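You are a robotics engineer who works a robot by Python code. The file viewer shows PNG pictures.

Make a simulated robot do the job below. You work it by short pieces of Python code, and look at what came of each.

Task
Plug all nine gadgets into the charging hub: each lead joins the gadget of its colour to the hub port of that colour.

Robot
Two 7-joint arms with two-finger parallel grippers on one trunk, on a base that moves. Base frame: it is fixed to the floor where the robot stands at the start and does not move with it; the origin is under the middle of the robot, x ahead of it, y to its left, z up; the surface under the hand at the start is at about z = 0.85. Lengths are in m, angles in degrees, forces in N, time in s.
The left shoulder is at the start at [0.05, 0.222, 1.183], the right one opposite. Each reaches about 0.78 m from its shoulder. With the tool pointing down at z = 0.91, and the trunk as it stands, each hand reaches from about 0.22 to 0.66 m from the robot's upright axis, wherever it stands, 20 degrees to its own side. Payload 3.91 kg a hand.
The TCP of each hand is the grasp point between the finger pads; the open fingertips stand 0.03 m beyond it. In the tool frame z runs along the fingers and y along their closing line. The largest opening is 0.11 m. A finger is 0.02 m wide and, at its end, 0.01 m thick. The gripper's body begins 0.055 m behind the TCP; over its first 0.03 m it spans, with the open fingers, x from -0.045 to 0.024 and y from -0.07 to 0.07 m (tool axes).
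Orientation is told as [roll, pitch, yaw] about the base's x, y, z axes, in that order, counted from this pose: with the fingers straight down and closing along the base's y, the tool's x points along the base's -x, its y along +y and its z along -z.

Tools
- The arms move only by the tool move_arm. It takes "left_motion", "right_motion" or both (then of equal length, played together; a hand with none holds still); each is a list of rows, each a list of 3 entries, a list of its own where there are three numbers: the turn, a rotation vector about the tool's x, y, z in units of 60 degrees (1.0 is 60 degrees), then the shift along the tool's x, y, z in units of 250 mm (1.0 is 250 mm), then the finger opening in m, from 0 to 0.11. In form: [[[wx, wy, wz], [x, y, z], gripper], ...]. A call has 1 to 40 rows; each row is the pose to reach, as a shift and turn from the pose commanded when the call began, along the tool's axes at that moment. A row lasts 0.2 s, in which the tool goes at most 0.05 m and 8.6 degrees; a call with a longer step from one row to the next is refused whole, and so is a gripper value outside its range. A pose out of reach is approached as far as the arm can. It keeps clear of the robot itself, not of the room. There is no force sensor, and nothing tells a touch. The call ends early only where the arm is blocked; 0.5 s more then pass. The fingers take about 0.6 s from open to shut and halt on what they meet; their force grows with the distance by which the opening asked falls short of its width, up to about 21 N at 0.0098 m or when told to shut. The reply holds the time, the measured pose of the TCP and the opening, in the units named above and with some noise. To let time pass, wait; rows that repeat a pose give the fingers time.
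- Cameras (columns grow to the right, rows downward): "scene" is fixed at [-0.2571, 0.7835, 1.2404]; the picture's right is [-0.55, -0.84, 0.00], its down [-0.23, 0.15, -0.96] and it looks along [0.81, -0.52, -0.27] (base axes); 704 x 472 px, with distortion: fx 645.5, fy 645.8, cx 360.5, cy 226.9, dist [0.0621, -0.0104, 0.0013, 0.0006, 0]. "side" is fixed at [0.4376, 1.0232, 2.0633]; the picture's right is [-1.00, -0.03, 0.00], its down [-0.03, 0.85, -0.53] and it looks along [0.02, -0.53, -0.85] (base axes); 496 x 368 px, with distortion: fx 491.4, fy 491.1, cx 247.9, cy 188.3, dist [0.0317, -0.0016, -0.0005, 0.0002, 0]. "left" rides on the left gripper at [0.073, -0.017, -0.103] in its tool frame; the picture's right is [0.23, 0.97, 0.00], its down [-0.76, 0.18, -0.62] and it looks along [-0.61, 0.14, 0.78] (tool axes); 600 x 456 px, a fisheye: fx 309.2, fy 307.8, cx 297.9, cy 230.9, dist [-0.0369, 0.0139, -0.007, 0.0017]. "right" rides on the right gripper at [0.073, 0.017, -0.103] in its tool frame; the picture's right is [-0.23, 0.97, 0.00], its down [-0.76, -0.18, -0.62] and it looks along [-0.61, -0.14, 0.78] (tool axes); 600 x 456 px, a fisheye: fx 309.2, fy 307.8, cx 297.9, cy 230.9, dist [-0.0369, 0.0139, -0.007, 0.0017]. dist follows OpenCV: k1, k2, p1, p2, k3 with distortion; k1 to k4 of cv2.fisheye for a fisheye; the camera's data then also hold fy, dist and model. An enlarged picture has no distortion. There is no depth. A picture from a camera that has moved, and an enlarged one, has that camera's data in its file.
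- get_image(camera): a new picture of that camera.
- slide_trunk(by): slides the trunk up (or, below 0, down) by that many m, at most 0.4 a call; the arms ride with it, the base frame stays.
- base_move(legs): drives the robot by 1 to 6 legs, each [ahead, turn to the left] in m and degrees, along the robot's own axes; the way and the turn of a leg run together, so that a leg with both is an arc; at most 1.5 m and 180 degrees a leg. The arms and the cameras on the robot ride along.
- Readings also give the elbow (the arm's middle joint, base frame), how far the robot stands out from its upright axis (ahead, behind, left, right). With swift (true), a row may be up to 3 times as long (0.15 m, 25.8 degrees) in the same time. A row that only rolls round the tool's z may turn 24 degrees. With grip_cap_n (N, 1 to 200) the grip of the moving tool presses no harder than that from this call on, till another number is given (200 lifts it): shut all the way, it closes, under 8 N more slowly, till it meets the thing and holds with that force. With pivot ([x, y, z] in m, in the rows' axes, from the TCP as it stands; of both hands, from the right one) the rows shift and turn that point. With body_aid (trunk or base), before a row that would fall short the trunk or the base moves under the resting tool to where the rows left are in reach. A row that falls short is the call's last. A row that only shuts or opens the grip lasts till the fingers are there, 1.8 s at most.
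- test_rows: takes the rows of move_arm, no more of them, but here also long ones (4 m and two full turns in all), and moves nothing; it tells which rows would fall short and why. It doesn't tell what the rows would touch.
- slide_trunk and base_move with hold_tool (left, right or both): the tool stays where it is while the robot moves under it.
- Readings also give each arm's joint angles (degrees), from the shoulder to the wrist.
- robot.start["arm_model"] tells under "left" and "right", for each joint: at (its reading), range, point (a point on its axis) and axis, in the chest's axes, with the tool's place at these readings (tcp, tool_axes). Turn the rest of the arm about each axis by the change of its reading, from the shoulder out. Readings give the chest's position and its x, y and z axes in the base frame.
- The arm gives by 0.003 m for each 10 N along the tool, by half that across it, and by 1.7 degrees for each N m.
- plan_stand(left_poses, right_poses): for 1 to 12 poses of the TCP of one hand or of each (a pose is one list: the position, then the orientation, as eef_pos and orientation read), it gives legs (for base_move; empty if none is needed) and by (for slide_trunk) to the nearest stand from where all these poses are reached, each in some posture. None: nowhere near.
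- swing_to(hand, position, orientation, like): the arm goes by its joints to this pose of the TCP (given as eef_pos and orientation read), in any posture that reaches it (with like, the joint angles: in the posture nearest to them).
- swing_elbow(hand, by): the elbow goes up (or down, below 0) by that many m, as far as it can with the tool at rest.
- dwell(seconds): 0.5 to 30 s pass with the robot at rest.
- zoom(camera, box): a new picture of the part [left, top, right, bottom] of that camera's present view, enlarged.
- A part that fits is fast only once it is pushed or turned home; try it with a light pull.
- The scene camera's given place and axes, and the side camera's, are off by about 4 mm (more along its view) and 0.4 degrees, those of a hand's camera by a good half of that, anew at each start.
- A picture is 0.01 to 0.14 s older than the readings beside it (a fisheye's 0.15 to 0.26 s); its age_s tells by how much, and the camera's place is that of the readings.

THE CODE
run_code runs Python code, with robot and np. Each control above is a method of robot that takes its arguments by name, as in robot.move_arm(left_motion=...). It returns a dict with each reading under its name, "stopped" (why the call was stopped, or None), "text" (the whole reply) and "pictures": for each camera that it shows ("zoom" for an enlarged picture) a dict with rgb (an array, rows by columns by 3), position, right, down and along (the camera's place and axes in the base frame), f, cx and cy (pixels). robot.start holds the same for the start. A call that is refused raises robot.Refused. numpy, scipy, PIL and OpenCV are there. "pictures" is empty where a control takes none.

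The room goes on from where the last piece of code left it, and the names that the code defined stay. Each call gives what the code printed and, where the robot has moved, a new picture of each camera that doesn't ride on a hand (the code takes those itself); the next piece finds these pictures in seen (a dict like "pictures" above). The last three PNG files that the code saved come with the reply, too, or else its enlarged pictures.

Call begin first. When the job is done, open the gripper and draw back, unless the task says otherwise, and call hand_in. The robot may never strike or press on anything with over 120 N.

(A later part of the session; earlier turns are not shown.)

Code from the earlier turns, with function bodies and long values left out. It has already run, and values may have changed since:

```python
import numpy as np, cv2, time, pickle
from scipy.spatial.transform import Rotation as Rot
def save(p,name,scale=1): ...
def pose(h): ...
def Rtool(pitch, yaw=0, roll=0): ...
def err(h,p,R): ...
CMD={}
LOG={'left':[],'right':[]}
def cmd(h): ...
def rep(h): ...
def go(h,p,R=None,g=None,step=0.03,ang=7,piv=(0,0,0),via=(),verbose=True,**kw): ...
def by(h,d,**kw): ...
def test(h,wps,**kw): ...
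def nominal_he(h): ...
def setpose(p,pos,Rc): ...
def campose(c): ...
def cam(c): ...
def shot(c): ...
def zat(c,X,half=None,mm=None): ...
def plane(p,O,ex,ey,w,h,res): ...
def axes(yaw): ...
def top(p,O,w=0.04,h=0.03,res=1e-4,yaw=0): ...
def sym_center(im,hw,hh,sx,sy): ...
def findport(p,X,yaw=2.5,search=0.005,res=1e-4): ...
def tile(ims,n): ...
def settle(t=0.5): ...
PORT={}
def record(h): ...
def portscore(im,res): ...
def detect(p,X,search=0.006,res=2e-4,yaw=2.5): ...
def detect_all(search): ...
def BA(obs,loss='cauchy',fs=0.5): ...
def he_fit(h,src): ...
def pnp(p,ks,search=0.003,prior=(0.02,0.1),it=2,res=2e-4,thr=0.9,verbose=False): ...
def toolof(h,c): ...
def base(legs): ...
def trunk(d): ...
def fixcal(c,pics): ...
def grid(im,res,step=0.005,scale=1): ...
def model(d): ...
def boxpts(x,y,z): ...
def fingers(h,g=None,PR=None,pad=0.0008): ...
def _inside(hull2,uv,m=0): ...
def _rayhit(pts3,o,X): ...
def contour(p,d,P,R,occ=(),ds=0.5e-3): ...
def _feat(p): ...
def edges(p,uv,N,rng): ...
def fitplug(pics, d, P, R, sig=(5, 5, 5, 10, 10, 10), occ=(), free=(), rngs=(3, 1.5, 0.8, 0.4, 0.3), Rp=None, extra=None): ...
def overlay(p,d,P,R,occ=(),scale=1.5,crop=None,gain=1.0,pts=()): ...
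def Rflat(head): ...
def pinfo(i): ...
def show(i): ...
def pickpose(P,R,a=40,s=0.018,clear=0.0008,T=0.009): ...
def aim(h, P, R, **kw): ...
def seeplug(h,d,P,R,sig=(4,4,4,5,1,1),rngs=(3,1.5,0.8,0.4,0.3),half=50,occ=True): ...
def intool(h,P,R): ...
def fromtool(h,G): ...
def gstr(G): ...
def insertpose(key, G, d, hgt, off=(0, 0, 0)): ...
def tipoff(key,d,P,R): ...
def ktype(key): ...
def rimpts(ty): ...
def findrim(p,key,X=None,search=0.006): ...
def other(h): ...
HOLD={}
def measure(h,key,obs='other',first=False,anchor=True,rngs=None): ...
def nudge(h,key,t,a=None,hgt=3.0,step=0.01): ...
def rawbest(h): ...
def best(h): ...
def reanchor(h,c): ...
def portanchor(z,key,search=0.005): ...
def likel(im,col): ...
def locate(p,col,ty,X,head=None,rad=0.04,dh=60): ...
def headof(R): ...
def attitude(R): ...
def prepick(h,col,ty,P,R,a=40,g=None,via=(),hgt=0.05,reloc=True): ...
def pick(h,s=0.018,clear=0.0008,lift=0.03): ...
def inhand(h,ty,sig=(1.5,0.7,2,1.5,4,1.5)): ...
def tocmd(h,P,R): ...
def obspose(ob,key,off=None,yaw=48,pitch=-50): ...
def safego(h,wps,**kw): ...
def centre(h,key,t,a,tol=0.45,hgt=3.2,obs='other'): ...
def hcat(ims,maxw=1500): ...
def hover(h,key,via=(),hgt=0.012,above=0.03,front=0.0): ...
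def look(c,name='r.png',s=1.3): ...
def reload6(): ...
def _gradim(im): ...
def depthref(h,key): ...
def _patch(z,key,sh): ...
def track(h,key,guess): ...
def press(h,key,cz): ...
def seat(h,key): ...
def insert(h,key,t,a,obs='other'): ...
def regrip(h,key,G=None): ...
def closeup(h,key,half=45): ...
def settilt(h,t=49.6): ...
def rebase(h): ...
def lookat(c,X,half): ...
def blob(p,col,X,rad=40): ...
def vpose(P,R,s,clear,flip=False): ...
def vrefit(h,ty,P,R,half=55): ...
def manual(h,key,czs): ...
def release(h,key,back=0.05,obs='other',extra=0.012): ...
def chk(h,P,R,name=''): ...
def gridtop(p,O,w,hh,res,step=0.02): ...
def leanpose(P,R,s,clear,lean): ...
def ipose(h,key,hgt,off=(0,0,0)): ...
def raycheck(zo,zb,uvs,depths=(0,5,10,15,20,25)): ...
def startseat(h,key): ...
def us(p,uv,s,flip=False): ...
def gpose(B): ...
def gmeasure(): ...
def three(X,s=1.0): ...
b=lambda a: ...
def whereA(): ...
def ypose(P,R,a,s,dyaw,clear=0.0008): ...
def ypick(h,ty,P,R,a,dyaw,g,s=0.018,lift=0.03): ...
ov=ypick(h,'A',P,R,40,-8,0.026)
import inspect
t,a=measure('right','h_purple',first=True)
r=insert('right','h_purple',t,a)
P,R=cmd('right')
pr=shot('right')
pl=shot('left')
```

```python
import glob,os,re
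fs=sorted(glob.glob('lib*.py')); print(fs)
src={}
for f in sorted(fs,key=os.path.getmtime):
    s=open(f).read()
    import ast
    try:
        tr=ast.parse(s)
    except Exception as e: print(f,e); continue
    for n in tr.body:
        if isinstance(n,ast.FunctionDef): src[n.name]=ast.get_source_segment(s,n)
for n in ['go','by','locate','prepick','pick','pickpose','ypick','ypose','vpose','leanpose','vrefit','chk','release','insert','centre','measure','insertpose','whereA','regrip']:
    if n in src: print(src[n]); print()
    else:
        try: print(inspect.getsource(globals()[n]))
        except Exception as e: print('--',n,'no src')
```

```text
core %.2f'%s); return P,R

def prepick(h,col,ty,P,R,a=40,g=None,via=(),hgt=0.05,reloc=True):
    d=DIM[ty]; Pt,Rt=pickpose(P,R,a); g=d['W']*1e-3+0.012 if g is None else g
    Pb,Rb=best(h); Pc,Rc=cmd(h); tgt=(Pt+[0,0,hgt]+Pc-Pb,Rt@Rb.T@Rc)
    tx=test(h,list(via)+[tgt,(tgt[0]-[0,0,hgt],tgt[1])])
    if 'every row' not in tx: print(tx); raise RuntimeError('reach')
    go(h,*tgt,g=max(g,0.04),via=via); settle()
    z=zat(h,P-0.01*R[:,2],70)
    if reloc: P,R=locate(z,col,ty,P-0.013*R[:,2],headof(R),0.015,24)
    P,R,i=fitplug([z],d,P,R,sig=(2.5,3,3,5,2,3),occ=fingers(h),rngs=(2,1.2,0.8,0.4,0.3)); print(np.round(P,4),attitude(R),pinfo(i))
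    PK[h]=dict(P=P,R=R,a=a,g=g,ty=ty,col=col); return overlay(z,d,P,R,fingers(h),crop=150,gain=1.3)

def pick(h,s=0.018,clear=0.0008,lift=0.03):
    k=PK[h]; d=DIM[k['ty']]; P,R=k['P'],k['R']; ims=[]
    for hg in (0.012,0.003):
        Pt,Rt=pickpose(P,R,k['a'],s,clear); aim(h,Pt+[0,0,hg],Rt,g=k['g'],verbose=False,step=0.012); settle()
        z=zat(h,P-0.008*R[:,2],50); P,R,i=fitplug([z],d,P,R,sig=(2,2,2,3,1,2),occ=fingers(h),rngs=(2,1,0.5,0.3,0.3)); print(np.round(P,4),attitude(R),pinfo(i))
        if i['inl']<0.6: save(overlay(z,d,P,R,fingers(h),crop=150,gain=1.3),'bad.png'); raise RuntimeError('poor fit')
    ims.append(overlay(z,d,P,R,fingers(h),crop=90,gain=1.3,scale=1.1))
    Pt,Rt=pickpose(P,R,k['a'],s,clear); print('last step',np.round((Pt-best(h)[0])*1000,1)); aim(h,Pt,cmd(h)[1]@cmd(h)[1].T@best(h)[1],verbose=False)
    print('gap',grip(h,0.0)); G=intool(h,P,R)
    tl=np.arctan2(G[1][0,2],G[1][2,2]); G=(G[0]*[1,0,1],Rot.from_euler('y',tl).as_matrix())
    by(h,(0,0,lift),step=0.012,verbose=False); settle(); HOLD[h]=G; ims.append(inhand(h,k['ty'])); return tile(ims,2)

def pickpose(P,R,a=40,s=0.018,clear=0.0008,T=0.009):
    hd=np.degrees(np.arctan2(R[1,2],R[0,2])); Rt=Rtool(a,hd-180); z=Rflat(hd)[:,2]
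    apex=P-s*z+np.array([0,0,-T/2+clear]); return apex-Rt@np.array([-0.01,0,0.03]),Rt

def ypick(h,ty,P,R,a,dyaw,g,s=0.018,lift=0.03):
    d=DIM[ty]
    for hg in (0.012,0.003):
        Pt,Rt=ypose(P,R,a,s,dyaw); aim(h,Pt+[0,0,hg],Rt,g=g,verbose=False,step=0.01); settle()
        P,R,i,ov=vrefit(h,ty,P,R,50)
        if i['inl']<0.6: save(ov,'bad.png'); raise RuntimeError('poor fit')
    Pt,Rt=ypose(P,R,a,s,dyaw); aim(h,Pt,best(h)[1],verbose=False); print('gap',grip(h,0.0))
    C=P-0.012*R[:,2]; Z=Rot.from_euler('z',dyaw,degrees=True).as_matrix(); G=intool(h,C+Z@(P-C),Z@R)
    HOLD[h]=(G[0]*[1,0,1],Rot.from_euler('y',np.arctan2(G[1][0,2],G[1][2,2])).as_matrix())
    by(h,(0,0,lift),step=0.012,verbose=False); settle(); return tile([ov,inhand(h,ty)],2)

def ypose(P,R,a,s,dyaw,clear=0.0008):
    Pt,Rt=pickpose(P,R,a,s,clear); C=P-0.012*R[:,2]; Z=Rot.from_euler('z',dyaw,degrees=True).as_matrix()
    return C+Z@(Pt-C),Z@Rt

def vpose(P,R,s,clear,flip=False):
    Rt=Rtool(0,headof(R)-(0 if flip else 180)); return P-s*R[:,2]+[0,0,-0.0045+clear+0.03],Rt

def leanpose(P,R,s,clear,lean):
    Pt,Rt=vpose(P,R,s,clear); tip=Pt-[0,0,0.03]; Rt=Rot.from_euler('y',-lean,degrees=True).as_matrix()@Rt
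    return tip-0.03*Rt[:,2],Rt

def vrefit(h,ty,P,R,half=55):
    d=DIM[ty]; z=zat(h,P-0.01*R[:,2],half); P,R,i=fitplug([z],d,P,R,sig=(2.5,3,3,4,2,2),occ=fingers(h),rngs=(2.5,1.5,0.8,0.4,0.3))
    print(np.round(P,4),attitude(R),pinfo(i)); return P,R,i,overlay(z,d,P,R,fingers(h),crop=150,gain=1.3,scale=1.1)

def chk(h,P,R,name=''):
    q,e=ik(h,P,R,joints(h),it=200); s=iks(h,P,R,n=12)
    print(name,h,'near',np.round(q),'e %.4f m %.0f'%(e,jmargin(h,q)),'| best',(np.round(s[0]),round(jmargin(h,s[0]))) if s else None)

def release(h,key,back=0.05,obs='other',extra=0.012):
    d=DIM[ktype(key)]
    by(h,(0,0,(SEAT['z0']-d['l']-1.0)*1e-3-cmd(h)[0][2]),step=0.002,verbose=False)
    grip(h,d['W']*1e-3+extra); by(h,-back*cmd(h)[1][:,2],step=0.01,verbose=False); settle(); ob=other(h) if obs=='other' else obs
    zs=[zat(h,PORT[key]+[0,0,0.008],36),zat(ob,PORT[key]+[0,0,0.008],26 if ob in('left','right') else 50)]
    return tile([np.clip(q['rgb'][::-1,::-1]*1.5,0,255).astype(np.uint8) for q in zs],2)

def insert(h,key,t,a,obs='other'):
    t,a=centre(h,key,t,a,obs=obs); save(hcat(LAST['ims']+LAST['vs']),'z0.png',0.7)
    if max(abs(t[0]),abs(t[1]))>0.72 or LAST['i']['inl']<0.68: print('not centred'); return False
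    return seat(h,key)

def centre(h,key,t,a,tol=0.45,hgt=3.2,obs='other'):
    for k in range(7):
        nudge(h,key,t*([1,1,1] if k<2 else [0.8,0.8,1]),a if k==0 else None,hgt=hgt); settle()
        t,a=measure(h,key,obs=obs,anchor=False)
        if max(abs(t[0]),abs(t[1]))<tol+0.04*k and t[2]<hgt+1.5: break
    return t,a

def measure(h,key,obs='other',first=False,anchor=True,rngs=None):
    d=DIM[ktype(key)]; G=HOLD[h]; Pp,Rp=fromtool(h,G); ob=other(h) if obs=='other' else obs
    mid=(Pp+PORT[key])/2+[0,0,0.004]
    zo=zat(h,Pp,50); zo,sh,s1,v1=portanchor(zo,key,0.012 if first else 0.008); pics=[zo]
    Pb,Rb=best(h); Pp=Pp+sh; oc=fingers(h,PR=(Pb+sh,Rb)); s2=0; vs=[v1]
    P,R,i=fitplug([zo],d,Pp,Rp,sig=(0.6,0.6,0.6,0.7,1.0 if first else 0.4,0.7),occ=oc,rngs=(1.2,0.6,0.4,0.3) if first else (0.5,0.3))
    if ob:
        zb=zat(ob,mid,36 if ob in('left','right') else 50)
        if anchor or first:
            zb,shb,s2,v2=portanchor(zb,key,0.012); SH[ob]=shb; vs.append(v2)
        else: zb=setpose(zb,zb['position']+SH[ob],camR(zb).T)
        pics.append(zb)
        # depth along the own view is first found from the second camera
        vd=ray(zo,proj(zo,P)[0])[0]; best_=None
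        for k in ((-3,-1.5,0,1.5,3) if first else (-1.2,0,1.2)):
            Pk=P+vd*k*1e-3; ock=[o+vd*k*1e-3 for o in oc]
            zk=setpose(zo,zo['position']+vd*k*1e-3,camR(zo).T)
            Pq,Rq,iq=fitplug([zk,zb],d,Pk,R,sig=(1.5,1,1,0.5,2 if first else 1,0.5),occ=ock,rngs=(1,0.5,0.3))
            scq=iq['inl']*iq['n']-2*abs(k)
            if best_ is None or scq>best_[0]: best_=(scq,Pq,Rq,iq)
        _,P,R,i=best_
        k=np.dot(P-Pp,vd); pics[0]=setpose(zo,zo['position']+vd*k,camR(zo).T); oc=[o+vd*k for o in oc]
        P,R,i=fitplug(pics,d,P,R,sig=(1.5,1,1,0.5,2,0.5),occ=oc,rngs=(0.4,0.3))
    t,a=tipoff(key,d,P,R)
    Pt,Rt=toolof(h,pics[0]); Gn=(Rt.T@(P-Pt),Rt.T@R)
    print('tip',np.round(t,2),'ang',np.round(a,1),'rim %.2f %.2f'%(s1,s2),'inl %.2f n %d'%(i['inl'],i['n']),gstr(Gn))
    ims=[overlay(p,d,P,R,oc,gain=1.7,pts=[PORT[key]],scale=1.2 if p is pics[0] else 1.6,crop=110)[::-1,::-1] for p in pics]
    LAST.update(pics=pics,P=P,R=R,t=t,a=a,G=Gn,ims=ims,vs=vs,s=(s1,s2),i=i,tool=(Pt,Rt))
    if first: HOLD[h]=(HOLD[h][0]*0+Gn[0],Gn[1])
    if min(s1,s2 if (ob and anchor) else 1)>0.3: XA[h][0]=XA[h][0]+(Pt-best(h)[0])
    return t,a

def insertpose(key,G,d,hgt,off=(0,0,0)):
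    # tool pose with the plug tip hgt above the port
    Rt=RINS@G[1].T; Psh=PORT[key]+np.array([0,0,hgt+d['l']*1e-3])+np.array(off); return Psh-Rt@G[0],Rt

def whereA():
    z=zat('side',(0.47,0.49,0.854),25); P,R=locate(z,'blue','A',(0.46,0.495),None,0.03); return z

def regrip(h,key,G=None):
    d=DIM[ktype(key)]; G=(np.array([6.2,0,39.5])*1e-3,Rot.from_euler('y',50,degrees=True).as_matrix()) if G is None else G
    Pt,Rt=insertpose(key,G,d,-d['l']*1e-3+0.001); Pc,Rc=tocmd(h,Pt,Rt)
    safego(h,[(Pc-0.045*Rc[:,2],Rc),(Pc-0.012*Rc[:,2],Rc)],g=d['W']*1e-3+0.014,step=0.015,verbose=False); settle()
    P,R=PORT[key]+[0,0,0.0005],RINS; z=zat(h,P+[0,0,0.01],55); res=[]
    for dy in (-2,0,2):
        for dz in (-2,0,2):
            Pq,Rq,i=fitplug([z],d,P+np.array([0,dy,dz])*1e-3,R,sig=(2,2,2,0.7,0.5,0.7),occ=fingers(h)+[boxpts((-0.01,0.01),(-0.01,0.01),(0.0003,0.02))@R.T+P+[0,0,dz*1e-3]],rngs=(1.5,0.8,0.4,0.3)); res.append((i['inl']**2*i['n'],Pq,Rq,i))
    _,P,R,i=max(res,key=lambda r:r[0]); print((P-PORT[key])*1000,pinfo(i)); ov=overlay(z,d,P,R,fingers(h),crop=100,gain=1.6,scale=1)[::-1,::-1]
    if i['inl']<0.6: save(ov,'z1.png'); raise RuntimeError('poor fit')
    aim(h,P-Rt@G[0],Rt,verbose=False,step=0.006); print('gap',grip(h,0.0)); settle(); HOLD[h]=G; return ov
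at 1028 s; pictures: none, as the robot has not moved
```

```python
h='right'
z=zat('side',(0.46,0.27,0.854),25); 
P,R=locate(z,'purple','C',(0.458,0.275),105,0.03,40)
z2=zat('scene',(0.46,0.27,0.854),30)
P2,R2=locate(z2,'purple','C',(0.458,0.275),105,0.03,40)
print(P,headof(R),P2,headof(R2))
save(hcat([z['rgb'],z2['rgb']]),'a.png')
for a_ in (40,35,30):
  for dy in (0,-10,-20):
    Pt,Rt=ypose(P,R,a_,0.018,dy)
    chk('right',Pt,Rt,'a%d dy%d'%(a_,dy))
print(HOLD['right'])
```

```text
located purple C [0.4641 0.2817 0.854 ] head 110 score 0.42
located purple C [0.4615 0.3008 0.854 ] head 101 score 0.60
[0.4641 0.2817 0.854 ] 110.0 [0.4615 0.3008 0.854 ] 101.0
a40 dy0 right near [ 46.  42. -77. 107.  86. -56. 125.] e 0.0000 m 37 | best (array([  13.,   20.,  -30.,  107., -118.,   91.,  -65.]), 24)
a40 dy-10 right near [ 44.  44. -77. 112.  78. -50. 139.] e 0.0000 m 32 | best (array([   7.,   20.,  -28.,  112., -123.,   88.,  -58.]), 27)
a40 dy-20 right near [ 41.  46. -77. 117.  66. -46. 155.] e 0.0001 m 17 | best (array([   2.,   18.,  -25.,  117., -130.,   84.,  -50.]), 27)
a35 dy0 right near [ 48.  40. -78. 109.  81. -59. 132.] e 0.0000 m 35 | best (array([  14.,   19.,  -32.,  109., -123.,   94.,  -62.]), 21)
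a35 dy-10 right near [ 46.  42. -78. 113.  72. -55. 145.] e 0.0000 m 27 | best (array([   9.,   18.,  -30.,  113., -129.,   91.,  -55.]), 24)
a35 dy-20 right near [ 44.  44. -79. 117.  62. -52. 161.] e 0.0001 m 11 | best (array([   4.,   16.,  -27.,  117., -135.,   89.,  -47.]), 26)
a30 dy0 right near [ 50.  38. -80. 110.  76. -62. 138.] e 0.0000 m 34 | best (array([  15.,   17.,  -34.,  110., -128.,   97.,  -59.]), 18)
a30 dy-10 right near [ 48.  40. -80. 114.  68. -60. 151.] e 0.0000 m 21 | best (array([  10.,   16.,  -32.,  114., -134.,   95.,  -52.]), 20)
a30 dy-20 right near [ 46.  41. -80. 118.  60. -58. 165.] e 0.0001 m 7 | best (array([   5.,   14.,  -29.,  118., -141.,   94.,  -45.]), 21)
(array([ 0.0064, -0.0002,  0.0404]), array([[ 0.6139, -0.0077,  0.7893],
       [ 0.0019,  1.    ,  0.0083],
       [-0.7894, -0.0035,  0.6139]]))
at 1028 s; pictures: a.png
```

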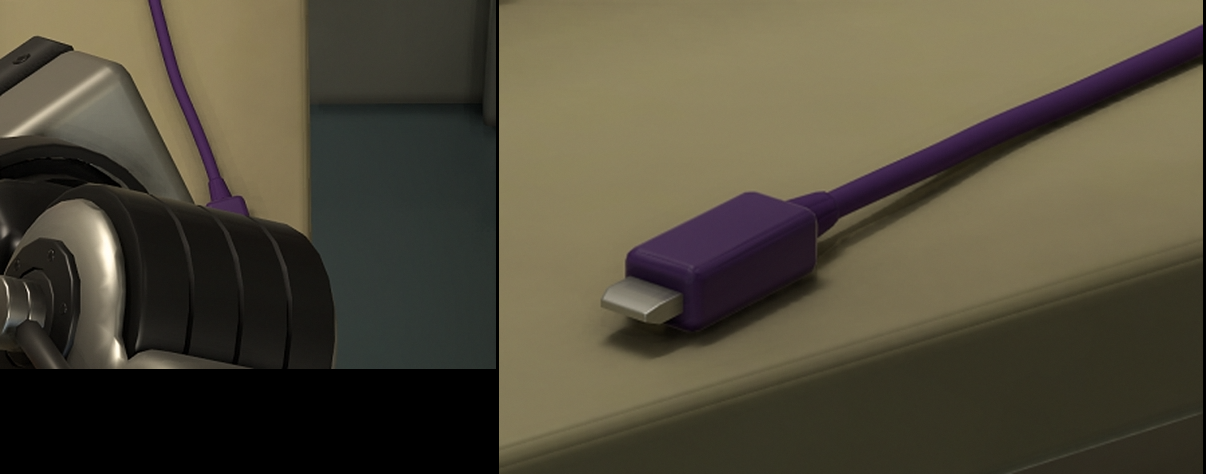

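```python
P0=np.array([0.462,0.292,0.854]); R0=Rflat(105)
ov=prepick('right','purple','C',P0,R0,a=40,via=[(np.array([0.475,0.25,1.0]),Rtool(15,-48))],hgt=0.05)
save(ov,'a.png')
```

```text
right hand would fall short: row 27, 28, 29, 30 (row 27: joint 3, 5 at its end (1 is at the shoulder); short by 0.011 m and 245.0 degrees; no clear posture reaches the last pose from here; it does with the base -0.1 m ahead and 0.0 to the left; it does with the tool turned by [3.0, -9.0, 11.0] degrees about the base axes; with body_aid the robot looks for a place from which the rows are in reach)
Traceback (most recent call last):
  File "code209", line 2, in <module>
    ov=prepick('right','purple','C',P0,R0,a=40,via=[(np.array([0.475,0.25,1.0]),Rtool(15,-48))],hgt=0.05)
RuntimeError: reach
at 1028 s; pictures: scene, side
```

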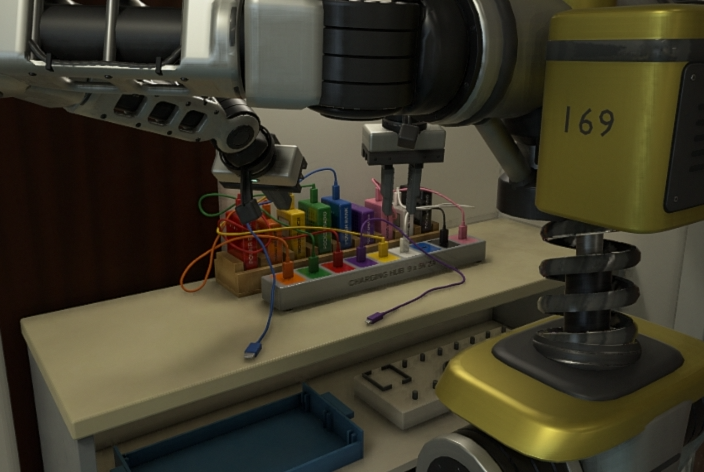

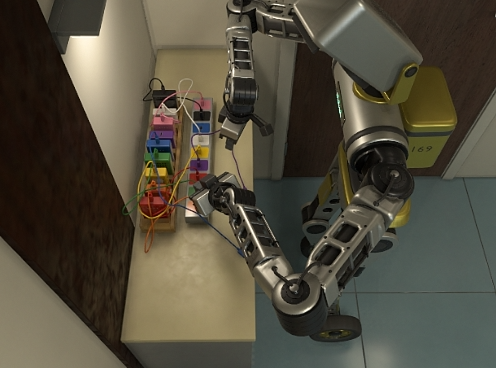

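```python
for a_ in (40,36):
  for dy in (0,-8,-15,-22):
    Pt,Rt=ypose(P0,R0,a_,0.018,dy); Pt,Rt=tocmd('right',Pt,Rt)
    for via in ([(np.array([0.475,0.25,1.0]),Rtool(15,-48))],[(np.array([0.49,0.27,0.99]),Rtool(10,-80))]):
        tx=test('right',via+[(Pt+[0,0,0.05],Rt),(Pt,Rt)])
        print(a_,dy,tx[:230])
```

```text
40 0 right hand would fall short: row 27, 28, 29, 30 (row 27: joint 3, 5 at its end (1 is at the shoulder); short by 0.011 m and 245.0 degrees; no clear posture reaches the last pose from here; it does with the base -0.1 m ahead and 0.
40 0 right hand would fall short: row 21, 22, 23, 24, 25, 26, 27, 28, 29, 30, 31 (row 21: the arm would meet the robot's body; short by 0.003 m and 9.0 degrees; no clear posture reaches the last pose from here; it does with the base -0
40 -8 right hand would fall short: row 27, 28, 29, 30, 31 (row 27: the arm would meet the robot's body; short by 0.013 m and 5.0 degrees; no clear posture reaches the last pose from here; it does with the base -0.1 m ahead and 0.0 to th
40 -8 right hand would fall short: row 21, 22, 23, 24, 25, 26, 27, 28, 29, 30, 31 (row 21: the arm would meet the robot's body; short by 0.003 m and 9.0 degrees; no clear posture reaches the last pose from here; it does with the base -0
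40 -15 right hand would fall short: row 26, 27, 28, 29, 30, 31 (row 26: the arm would meet the robot's body; short by 0.007 m and 3.0 degrees; no clear posture reaches the last pose from here; it does with the base -0.1 m ahead and 0.0 t
40 -15 right hand would fall short: row 21, 22, 23, 24, 25, 26, 27, 28, 29, 30, 31 (row 21: the arm would meet the robot's body; short by 0.003 m and 9.0 degrees; no clear posture reaches the last pose from here; it does with the base -0
40 -22 right hand would fall short: row 26, 27, 28, 29, 30, 31, 32 (row 26: the arm would meet the robot's body; short by 0.004 m and 2.0 degrees; the last pose is in reach with the trunk moved by -0.3 m; with body_aid the robot looks fo
40 -22 right hand would fall short: row 21, 22, 23, 24, 25, 26, 27, 28, 29, 30, 31 (row 21: the arm would meet the robot's body; short by 0.003 m and 9.0 degrees; the last pose is in reach with the trunk moved by -0.3 m; with body_aid th
36 0 right hand would fall short: row 25, 26, 27, 28, 29 (row 25: the arm would meet the robot's body; short by 0.004 m and 1.0 degrees; no clear posture reaches the last pose from here; it does with the base -0.1 m ahead and 0.0 to th
36 0 right hand would fall short: row 21, 22, 23, 24, 25, 26, 27, 28, 29, 30 (row 21: the arm would meet the robot's body; short by 0.003 m and 9.0 degrees; no clear posture reaches the last pose from here; it does with the base -0.1 m
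36 -8 right hand would fall short: row 25, 26, 27, 28, 29, 30 (row 25: the arm would meet the robot's body; short by 0.006 m and 3.0 degrees; no clear posture reaches the last pose from here; it does with the base -0.1 m ahead and 0.0 t
36 -8 right hand would fall short: row 21, 22, 23, 24, 25, 26, 27, 28, 29, 30 (row 21: the arm would meet the robot's body; short by 0.003 m and 9.0 degrees; no clear posture reaches the last pose from here; it does with the base -0.1 m
36 -15 right hand would fall short: row 26, 27, 28, 29, 30, 31 (row 26: the arm would meet the robot's body; short by 0.006 m and 3.0 degrees; no clear posture reaches the last pose from here; it does with the base -0.1 m ahead and 0.0 t
36 -15 right hand would fall short: row 21, 22, 23, 24, 25, 26, 27, 28, 29, 30, 31 (row 21: the arm would meet the robot's body; short by 0.003 m and 9.0 degrees; no clear posture reaches the last pose from here; it does with the base -0
36 -22 right hand would fall short: row 26, 27, 28, 29, 30, 31, 32 (row 26: the arm would meet the robot's body; short by 0.004 m and 2.0 degrees; the last pose is in reach with the trunk moved by -0.3 m; with body_aid the robot looks fo
36 -22 right hand would fall short: row 21, 22, 23, 24, 25, 26, 27, 28, 29, 30, 31 (row 21: the arm would meet the robot's body; short by 0.003 m and 9.0 degrees; the last pose is in reach with the trunk moved by -0.3 m; with body_aid th
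at 1028 s; pictures: scene, side
```

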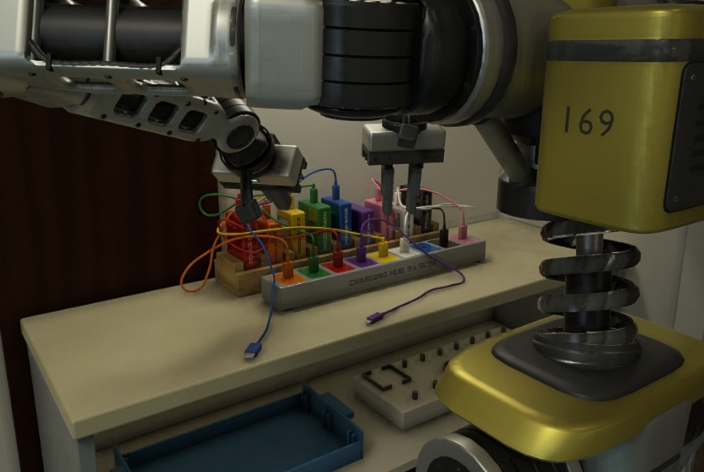

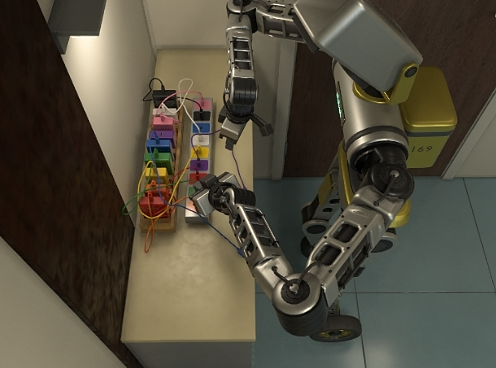

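```python
def ok(tx): return 'ok' if 'every row' in tx else tx[28:130]
for hh,flip,via in (('right',False,[(np.array([0.48,0.26,1.0]),Rtool(0,-48))]),):
    for lean in (0,-10,10):
        Pt,Rt=leanpose(P0,R0,0.014,0.0045,lean); Pt,Rt=tocmd(hh,Pt,Rt)
        print('vertical',lean,ok(test(hh,via+[(Pt+[0,0,0.05],Rt),(Pt,Rt)])))
for x in (0.48,0.50,0.52):
  for y in (0.24,0.29,0.34):
    for hd in (80,90,100):
        Pt,Rt=pickpose(np.array([x,y,0.854]),Rflat(hd),40); Pt,Rt=tocmd('right',Pt,Rt)
        print(x,y,hd,ok(test('right',[(np.array([0.51,0.25,1.0]),Rtool(15,-48)),(Pt+[0,0,0.05],Rt),(Pt,Rt)])))
```

```text
vertical 0  row 22, 23, 24, 25, 26 (row 22: the arm would meet the robot's body; short by 0.019 m and 5.0 degrees
vertical -10  row 22, 23, 24, 25, 26, 27 (row 22: the arm would meet the robot's body; short by 0.007 m and 2.0 deg
vertical 10  row 23, 24, 25, 26, 27 (row 23: the arm would meet the robot's body; short by 0.018 m and 5.0 degrees
0.48 0.24 80  row 25, 26, 27, 28, 29, 30, 31, 32, 33 (row 25: the arm would meet the robot's body; short by 0.01 m 
0.48 0.24 90  row 25, 26, 27, 28, 29, 30, 31 (row 25: the arm would meet the robot's body; short by 0.015 m and 7.0
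0.48 0.24 100  row 25, 26, 27, 28, 29, 30 (row 25: the arm would meet the robot's body; short by 0.009 m and 3.0 deg
0.48 0.29 80  row 24, 25, 26, 27, 28, 29, 30, 31, 32, 33 (row 24: the arm would meet the robot's body; short by 0.0
0.48 0.29 90  row 24, 25, 26, 27, 28, 29, 30, 31 (row 24: the arm would meet the robot's body; short by 0.007 m and
0.48 0.29 100  row 24, 25, 26, 27, 28, 29, 30 (row 24: the arm would meet the robot's body; short by 0.004 m and 2.0
0.48 0.34 80  row 24, 25, 26, 27, 28, 29, 30, 31, 32, 33 (row 24: the arm would meet the robot's body; short by 0.0
0.48 0.34 90  row 24, 25, 26, 27, 28, 29, 30, 31 (row 24: the arm would meet the robot's body; short by 0.013 m and
0.48 0.34 100  row 24, 25, 26, 27 (row 24: the arm would meet the robot's body; short by 0.013 m and 5.0 degrees; an
0.5 0.24 80  row 25, 26, 27, 28, 29, 30, 31, 32, 33 (row 25: the arm would meet the robot's body; short by 0.008 m
0.5 0.24 90  row 25, 26, 27, 28, 29, 30, 31 (row 25: the arm would meet the robot's body; short by 0.012 m and 6.0
0.5 0.24 100  row 25, 26, 27, 28, 29, 30 (row 25: the arm would meet the robot's body; short by 0.005 m and 2.0 deg
0.5 0.29 80  row 25, 26, 27, 28 (row 25: the arm would meet the robot's body; short by 0.013 m and 7.0 degrees; an
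0.5 0.29 90  row 24, 25, 26, 27 (row 24: the arm would meet the robot's body; short by 0.005 m and 2.0 degrees; an
0.5 0.29 100  row 25, 26, 27, 28, 29, 30 (row 25: the arm would meet the robot's body; short by 0.018 m and 8.0 deg
0.5 0.34 80  row 24, 25, 26, 27, 28, 29, 30, 31, 32, 33 (row 24: the arm would meet the robot's body; short by 0.0
0.5 0.34 90  row 24, 25, 26, 27, 28, 29, 30, 31 (row 24: the arm would meet the robot's body; short by 0.011 m and
0.5 0.34 100  row 24, 25, 26, 27, 28, 29, 30 (row 24: the arm would meet the robot's body; short by 0.01 m and 4.0 
0.52 0.24 80  row 25, 26, 27, 28 (row 25: the arm would meet the robot's body; short by 0.006 m and 4.0 degrees; an
0.52 0.24 90  row 25, 26, 27, 28, 29, 30, 31 (row 25: the arm would meet the robot's body; short by 0.01 m and 5.0 
0.52 0.24 100  row 26, 27, 28, 29, 30 (row 26: the arm would meet the robot's body; short by 0.021 m and 8.0 degrees
0.52 0.29 80  row 25, 26, 27, 28 (row 25: the arm would meet the robot's body; short by 0.011 m and 6.0 degrees; an
0.52 0.29 90  row 24, 25, 26, 27, 28, 29, 30, 31 (row 24: the arm would meet the robot's body; short by 0.003 m and
0.52 0.29 100  row 25, 26, 27, 28, 29, 30 (row 25: the arm would meet the robot's body; short by 0.016 m and 7.0 deg
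0.52 0.34 80  row 24, 25, 26, 27, 28, 29, 30, 31, 32, 33 (row 24: the arm would meet the robot's body; short by 0.0
0.52 0.34 90  row 24, 25, 26, 27, 28, 29, 30, 31 (row 24: the arm would meet the robot's body; short by 0.009 m and
0.52 0.34 100  row 24, 25, 26, 27, 28, 29, 30 (row 24: the arm would meet the robot's body; short by 0.009 m and 3.0
at 1028 s; pictures: scene, side
```

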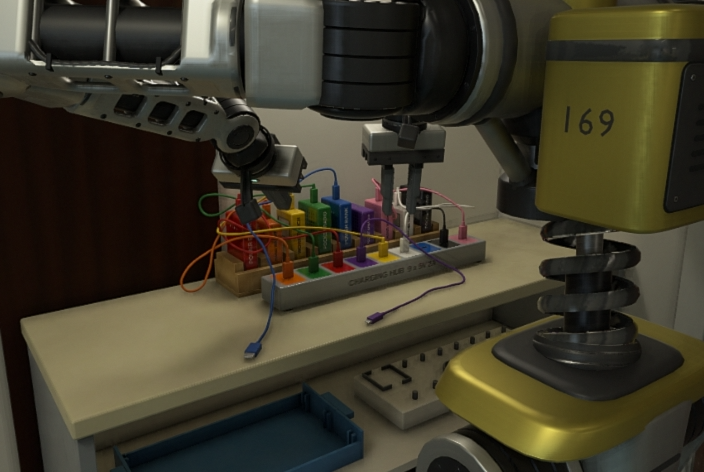

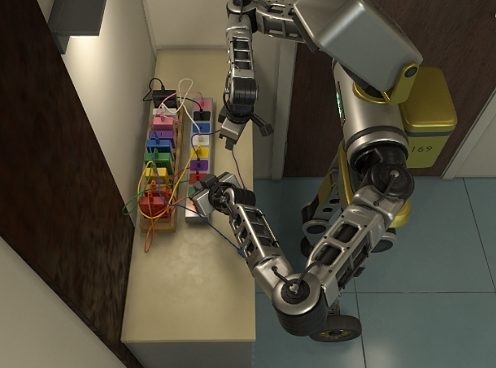

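```python
safego('left',[(np.array([0.55,0.50,1.11]),Rtool(-50,-48))]); settle()
for a_ in (40,):
  for dy in (0,-8,-15,-22):
    Pt,Rt=ypose(P0,R0,a_,0.018,dy); Pt,Rt=tocmd('right',Pt,Rt)
    for via in ([(np.array([0.475,0.25,1.0]),Rtool(15,-48))],):
        tx=test('right',via+[(Pt+[0,0,0.05],Rt),(Pt,Rt)])
        print(a_,dy,tx[:330])
for x,y,hd in ((0.5,0.29,90),(0.52,0.25,80)):
    Pt,Rt=pickpose(np.array([x,y,0.854]),Rflat(hd),40); Pt,Rt=tocmd('right',Pt,Rt)
    print(x,y,hd,ok(test('right',[(np.array([0.51,0.25,1.0]),Rtool(15,-48)),(Pt+[0,0,0.05],Rt),(Pt,Rt)])))
```

```text
time_s: 1031.3
left_eef_pos: [0.5482, 0.5013, 1.1092]
left_orientation: [74.9, 39.8, -48.7]
left_finger_gap: 0.0
left_joint angles: [123.4, 4.3, -139.7, 126.2, 66.9, -109.1, 31.2]
left_elbow: [0.4364, 0.5253, 1.3819]
right_eef_pos: [0.5003, 0.2206, 1.0239]
right_orientation: [-0.4, -9.6, -20.0]
right_finger_gap: 0.0255
right_joint angles: [81.6, 29.5, -85.4, 122.4, 75.4, -98.7, 114.8]
right_elbow: [0.4786, -0.0535, 1.1926]
left joints allow a turn about the tool's z of: [200.0, -140.0]
trunk travel left (down, up): [-0.473, 0.01]
robot x, y, heading: [0.1433, 0.2783, 3.2]
stands out: [0.446, 0.293, 0.303, 0.408]
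chest position: [0.1437, 0.2779, 1.2301]
chest axes: [[0.9984, 0.0564, 0.0], [-0.0564, 0.9984, -0.0003], [0.0, 0.0003, 1.0]]
err [-1.8  1.3 -0.8] [110.78 -10.81   6.83]
Traceback (most recent call last):
  File "code212", line 1, in <module>
    safego('left',[(np.array([0.55,0.50,1.11]),Rtool(-50,-48))]); settle()
    ~~~~~~^^^^^^^^^^^^^^^^^^^^^^^^^^^^^^^^^^^^^^^^^^^^^^^^^^^^^^
  File "code48", line 12, in safego
    return go(h,*wps[-1],via=wps[:-1],**kw)
RuntimeError: fell short
at 1031 s; pictures: scene, side
```

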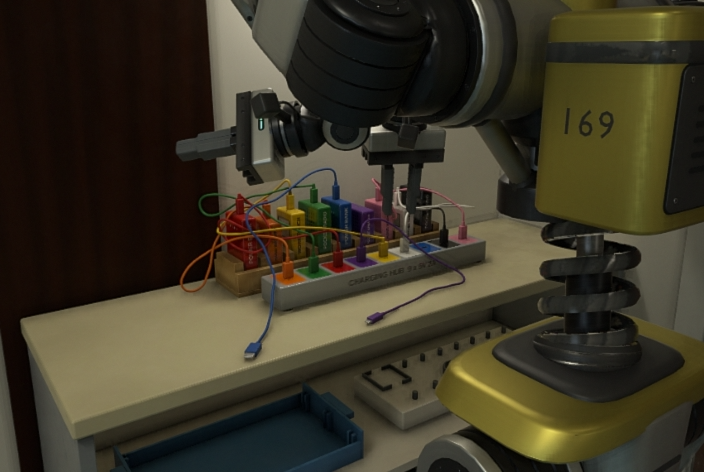

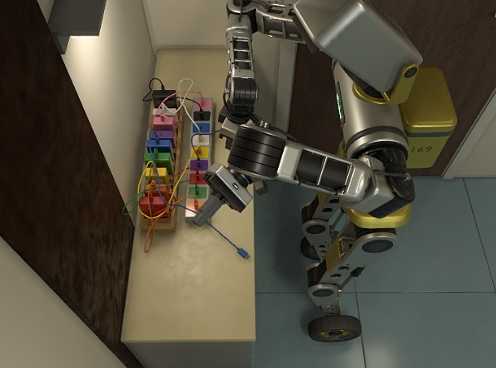

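```python
z1=zat('scene',(0.62,0.38,0.98),90); z2=zat('side',(0.6,0.38,0.98),70)
save(hcat([np.clip(z1['rgb']*1.5,0,255).astype(np.uint8),np.clip(z2['rgb']*1.3,0,255).astype(np.uint8)]),'a.png')
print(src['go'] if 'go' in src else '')
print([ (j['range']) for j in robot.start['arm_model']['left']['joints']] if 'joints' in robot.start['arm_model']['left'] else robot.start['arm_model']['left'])
print(cmd('left')); print(pose('left'))
```

```text
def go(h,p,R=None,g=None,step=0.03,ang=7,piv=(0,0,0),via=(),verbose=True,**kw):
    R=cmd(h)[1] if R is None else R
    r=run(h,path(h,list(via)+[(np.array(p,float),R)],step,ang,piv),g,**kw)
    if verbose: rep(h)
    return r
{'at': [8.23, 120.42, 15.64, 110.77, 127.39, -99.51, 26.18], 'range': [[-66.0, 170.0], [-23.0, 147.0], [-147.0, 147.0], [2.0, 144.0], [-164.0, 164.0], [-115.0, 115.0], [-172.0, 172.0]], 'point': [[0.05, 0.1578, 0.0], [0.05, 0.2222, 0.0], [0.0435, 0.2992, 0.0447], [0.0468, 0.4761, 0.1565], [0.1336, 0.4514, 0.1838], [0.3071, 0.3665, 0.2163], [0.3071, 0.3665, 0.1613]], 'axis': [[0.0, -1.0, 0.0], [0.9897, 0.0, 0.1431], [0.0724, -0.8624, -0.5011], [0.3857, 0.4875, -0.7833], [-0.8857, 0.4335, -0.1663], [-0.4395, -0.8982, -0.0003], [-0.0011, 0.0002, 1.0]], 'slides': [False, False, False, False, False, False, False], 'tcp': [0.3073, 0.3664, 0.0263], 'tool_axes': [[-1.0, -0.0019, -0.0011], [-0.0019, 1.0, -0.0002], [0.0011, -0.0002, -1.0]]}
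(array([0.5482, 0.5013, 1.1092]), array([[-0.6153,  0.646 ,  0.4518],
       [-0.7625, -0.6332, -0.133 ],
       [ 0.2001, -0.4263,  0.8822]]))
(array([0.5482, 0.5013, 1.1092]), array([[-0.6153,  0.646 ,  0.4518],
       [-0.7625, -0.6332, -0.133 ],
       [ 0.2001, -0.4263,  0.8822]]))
at 1031 s; pictures: a.png
```

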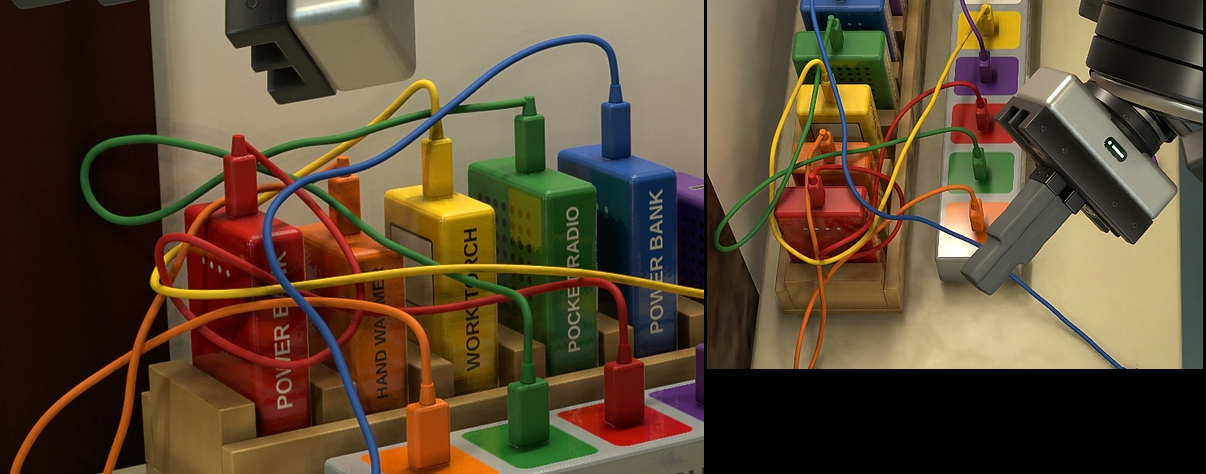

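```python
Rw=Rot.from_euler('xyz',[0,-50,-48],degrees=True).as_matrix()@R0
R0=np.array([[-1,0,0],[0,1,0],[0,0,-1.]])
CMD['left']=(np.array([0.55,0.50,1.11]),Rw); LOG['left'].pop()
print(err('left',*CMD['left']), err('right',*CMD['right']))
print(test('left',[(np.array([0.55,0.48,1.11]),Rtool(-50,-48))]))
```

```text
(array([-1.8,  1.3, -0.8]), array([-0.2 , -0.08, -0.64])) (array([0.3, 0.6, 3.9]), array([-0.23,  0.51, -0.07]))
every row is in reach
at 1031 s; pictures: scene, side
```

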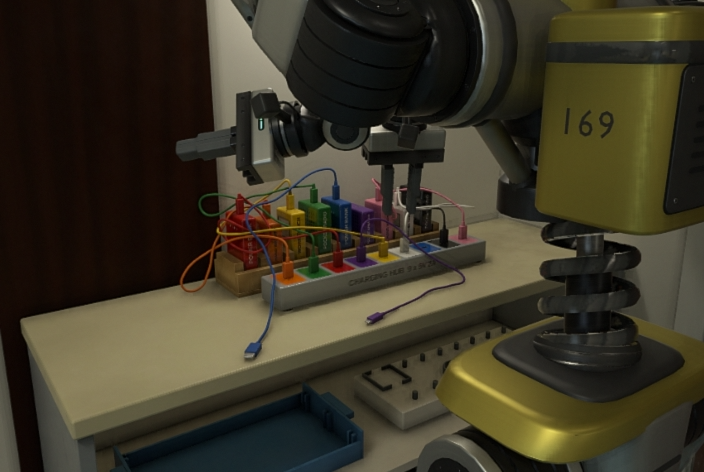

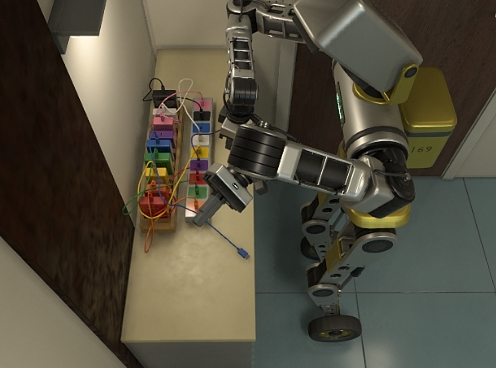

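```python
safego('left',[(np.array([0.55,0.48,1.11]),Rtool(-50,-48))],ang=6); settle()
Ppu=np.array([0.462,0.292,0.854]); Rpu=Rflat(105)
for dy in (0,-8,-15):
    Pt,Rt=ypose(Ppu,Rpu,40,0.018,dy); Pt,Rt=tocmd('right',Pt,Rt)
    tx=test('right',[(np.array([0.475,0.25,1.0]),Rtool(15,-48)),(Pt+[0,0,0.05],Rt),(Pt,Rt)])
    print(dy,tx[:330])
```

```text
left cmd [0.55 0.48 1.11] [  0. -50. -48.] err [-1.4  2.   0.9] [-0.06 -0.23 -0.45] gap 0.0 q [ 115.6   76.7 -117.7  130.    92.4  -34.     0.1] elb [0.25 0.79 1.26]
0 every row is in reach
-8 every row is in reach
-15 every row is in reach
at 1036 s; pictures: scene, side
```

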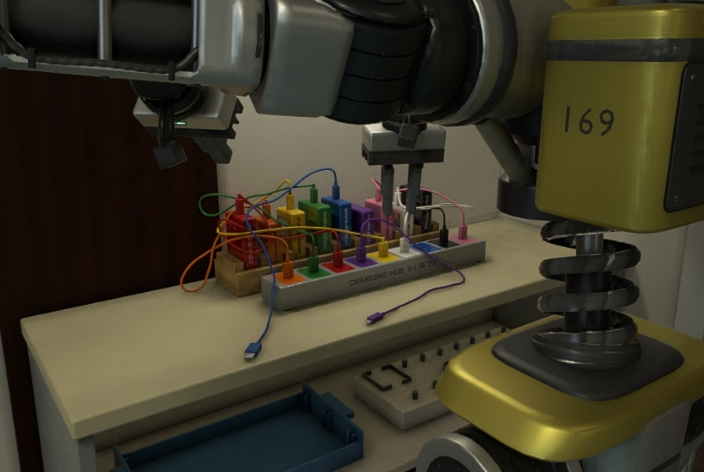

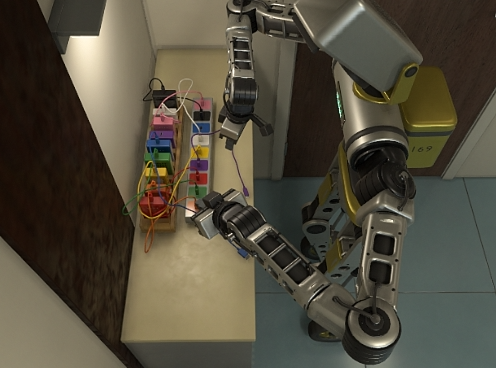

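```python
import types,dis
def gnames(co):
    out={i.argval for i in dis.get_instructions(co) if i.opname=='LOAD_GLOBAL'}
    for c in co.co_consts:
        if isinstance(c,types.CodeType): out|=gnames(c)
    return out
used=set()
for k_,v_ in list(globals().items()):
    if isinstance(v_,types.FunctionType) and v_.__globals__ is globals() and k_ not in('gnames',): used|=gnames(v_.__code__)
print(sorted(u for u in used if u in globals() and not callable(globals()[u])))
print([u for u in ['P0','P2','R2','z2','z1','pl','pr','x','y','hd','a_','ok','src','fs','f','s','tr','n','ln','hh','flip','via','lean','dy','tx','r','t','a','P','R','z','Pt','Rt','Rw','re','os','glob','ast'] if u in used])
ov=prepick('right','purple','C',Ppu,Rpu,a=40,via=[(np.array([0.475,0.25,1.0]),Rtool(15,-48))],hgt=0.05)
save(ov,'a.png')
```

```text
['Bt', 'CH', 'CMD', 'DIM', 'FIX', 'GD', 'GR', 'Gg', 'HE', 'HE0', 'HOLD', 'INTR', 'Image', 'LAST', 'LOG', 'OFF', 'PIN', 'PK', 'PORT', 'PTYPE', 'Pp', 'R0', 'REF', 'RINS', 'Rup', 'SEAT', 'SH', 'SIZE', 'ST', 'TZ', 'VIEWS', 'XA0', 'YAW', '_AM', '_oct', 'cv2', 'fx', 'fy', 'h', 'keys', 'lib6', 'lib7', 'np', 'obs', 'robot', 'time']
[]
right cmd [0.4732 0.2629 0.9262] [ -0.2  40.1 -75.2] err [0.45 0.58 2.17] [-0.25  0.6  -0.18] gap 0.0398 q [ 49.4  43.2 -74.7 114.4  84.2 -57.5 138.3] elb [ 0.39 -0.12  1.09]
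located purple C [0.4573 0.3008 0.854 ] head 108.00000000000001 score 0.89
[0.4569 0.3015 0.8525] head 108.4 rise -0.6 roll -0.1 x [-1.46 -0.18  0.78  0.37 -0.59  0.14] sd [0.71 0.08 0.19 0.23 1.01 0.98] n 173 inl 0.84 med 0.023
at 1039 s; pictures: scene, side, a.png
```

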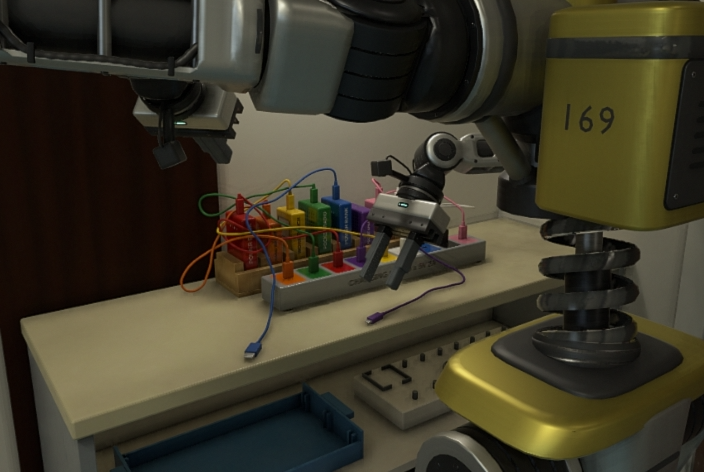

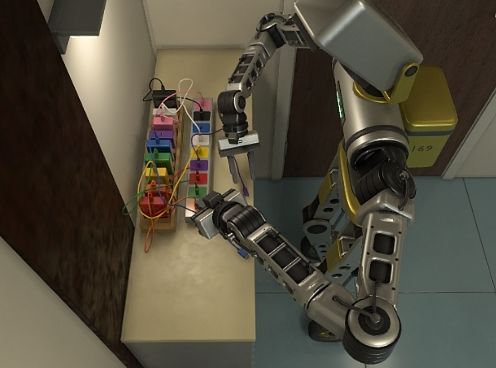

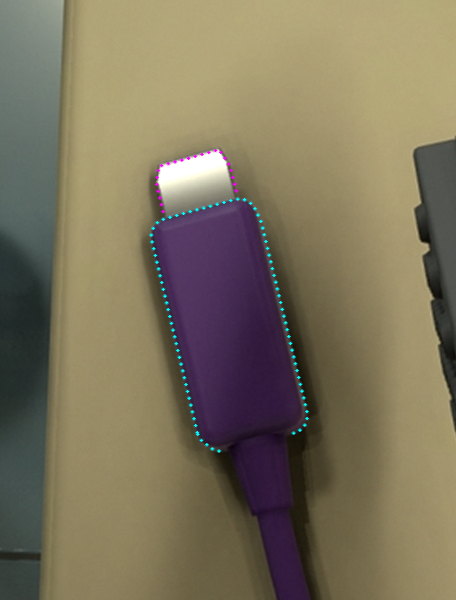

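```python
im=pick('right'); save(im,'a.png'); print(gstr(HOLD['right']))
```

```text
[0.4578 0.301  0.8524] head 108.1 rise -0.6 roll 0.3 x [-0.1   0.65 -0.77 -0.25 -0.06 -0.4 ] sd [0.51 0.07 0.13 0.2  0.73 0.83] n 174 inl 0.90 med 0.015
[0.4576 0.3003 0.8524] head 108.0 rise -0.6 roll 1.0 x [-0.03 -0.41 -0.59 -0.14 -0.01 -0.76] sd [0.5  0.07 0.14 0.21 0.73 0.87] n 174 inl 0.89 med 0.016
last step [ 0.4 -0.7 -2.1]
gap 0.0112
in hand [ 5.55 -0.17 39.38] tilt 50.4 side 0.3 twist 0.3 gap 0.0112 x [-0.44 -0.17 -0.15 -0.32  0.9   0.28] sd [0.9  0.14 0.27 0.71 1.18 1.33] n 66 inl 0.83 med 0.025
in hand [ 5.55 -0.17 39.38] tilt 50.4 side 0.0 twist 0.0
at 1045 s; pictures: scene, side, a.png
```

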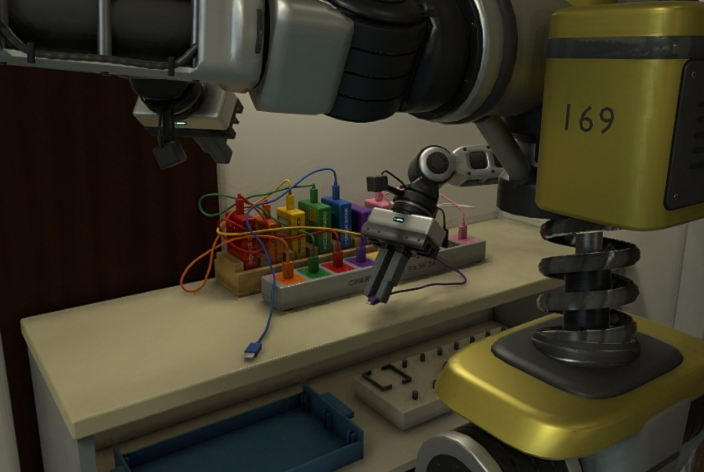

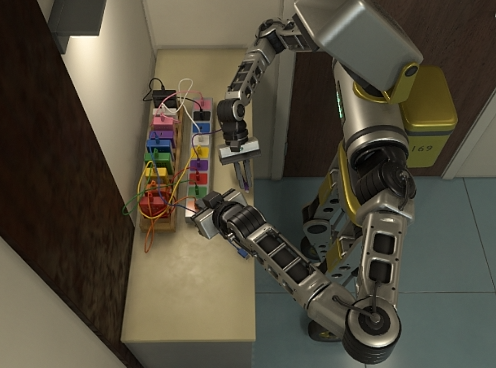

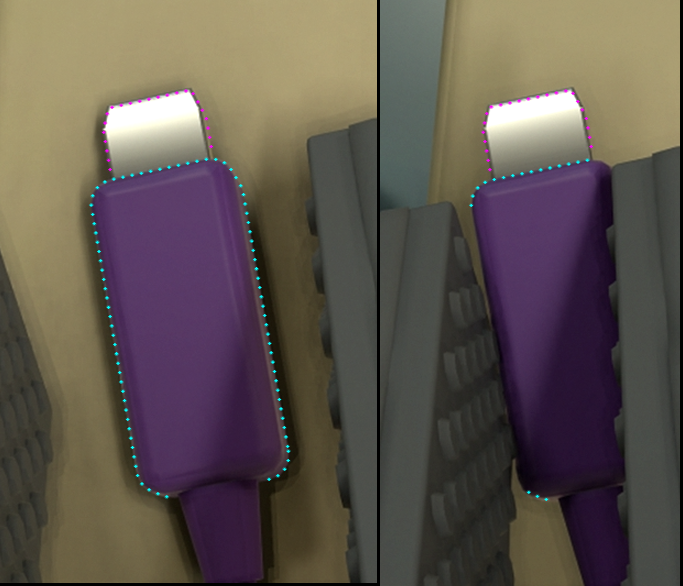

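```python
safego('right',[(np.array([0.48,0.26,0.97]),Rtool(25,-65)),(np.array([0.51,0.24,1.02]),Rtool(-5,-35)),(np.array([0.55,0.22,1.04]),Rtool(-35,-10))],step=0.02,ang=5); settle()
OBS=obspose('left','g_purple',(-0.125,0.235,0.135)); print(OBS[0])
save(three(np.array([0.59,0.17,0.97]),3.2),'b.png')
```

```text
right cmd [0.55 0.22 1.04] [ -0. -35. -10.] err [1.1 1.4 2.8] [-0.34  0.46 -0.09] gap 0.0112 q [ 89.9  27.2 -96.  126.1  54.5 -98.7 111.2] elb [ 0.49 -0.04  1.22]
[0.6781 0.3149 1.0787]
Traceback (most recent call last):
  File "code219", line 3, in <module>
    save(three(np.array([0.59,0.17,0.97]),3.2),'b.png')
         ~~~~~^^^^^^^^^^^^^^^^^^^^^^^^^^^^^^^^
  File "code182", line 8, in three
    return hcat([b(zat('scene',X,int(26*s))['rgb'][:,100:604]),b(zat('left',X,int(42*s))['rgb'][::-1,::-1][64:536,50:550]),b(zat('right',X,int(75*s))['rgb'][::-1,::-1][64:536,50:550])])
                                                                                                                             ~~~^^^^^^^^^^^^^^^^^^^^^
  File "code2", line 52, in zoom
    def zoom(cam,box): return robot.zoom(camera=cam,box=[int(b) for b in box])['pictures']['zoom']
                              ~~~~~~~~~~^^^^^^^^^^^^^^^^^^^^^^^^^^^^^^^^^^^^^^
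Refused: -24 is not a number from 0 to 456
at 1050 s; pictures: scene, side, 2361_zoom.png, 2362_zoom.png
```

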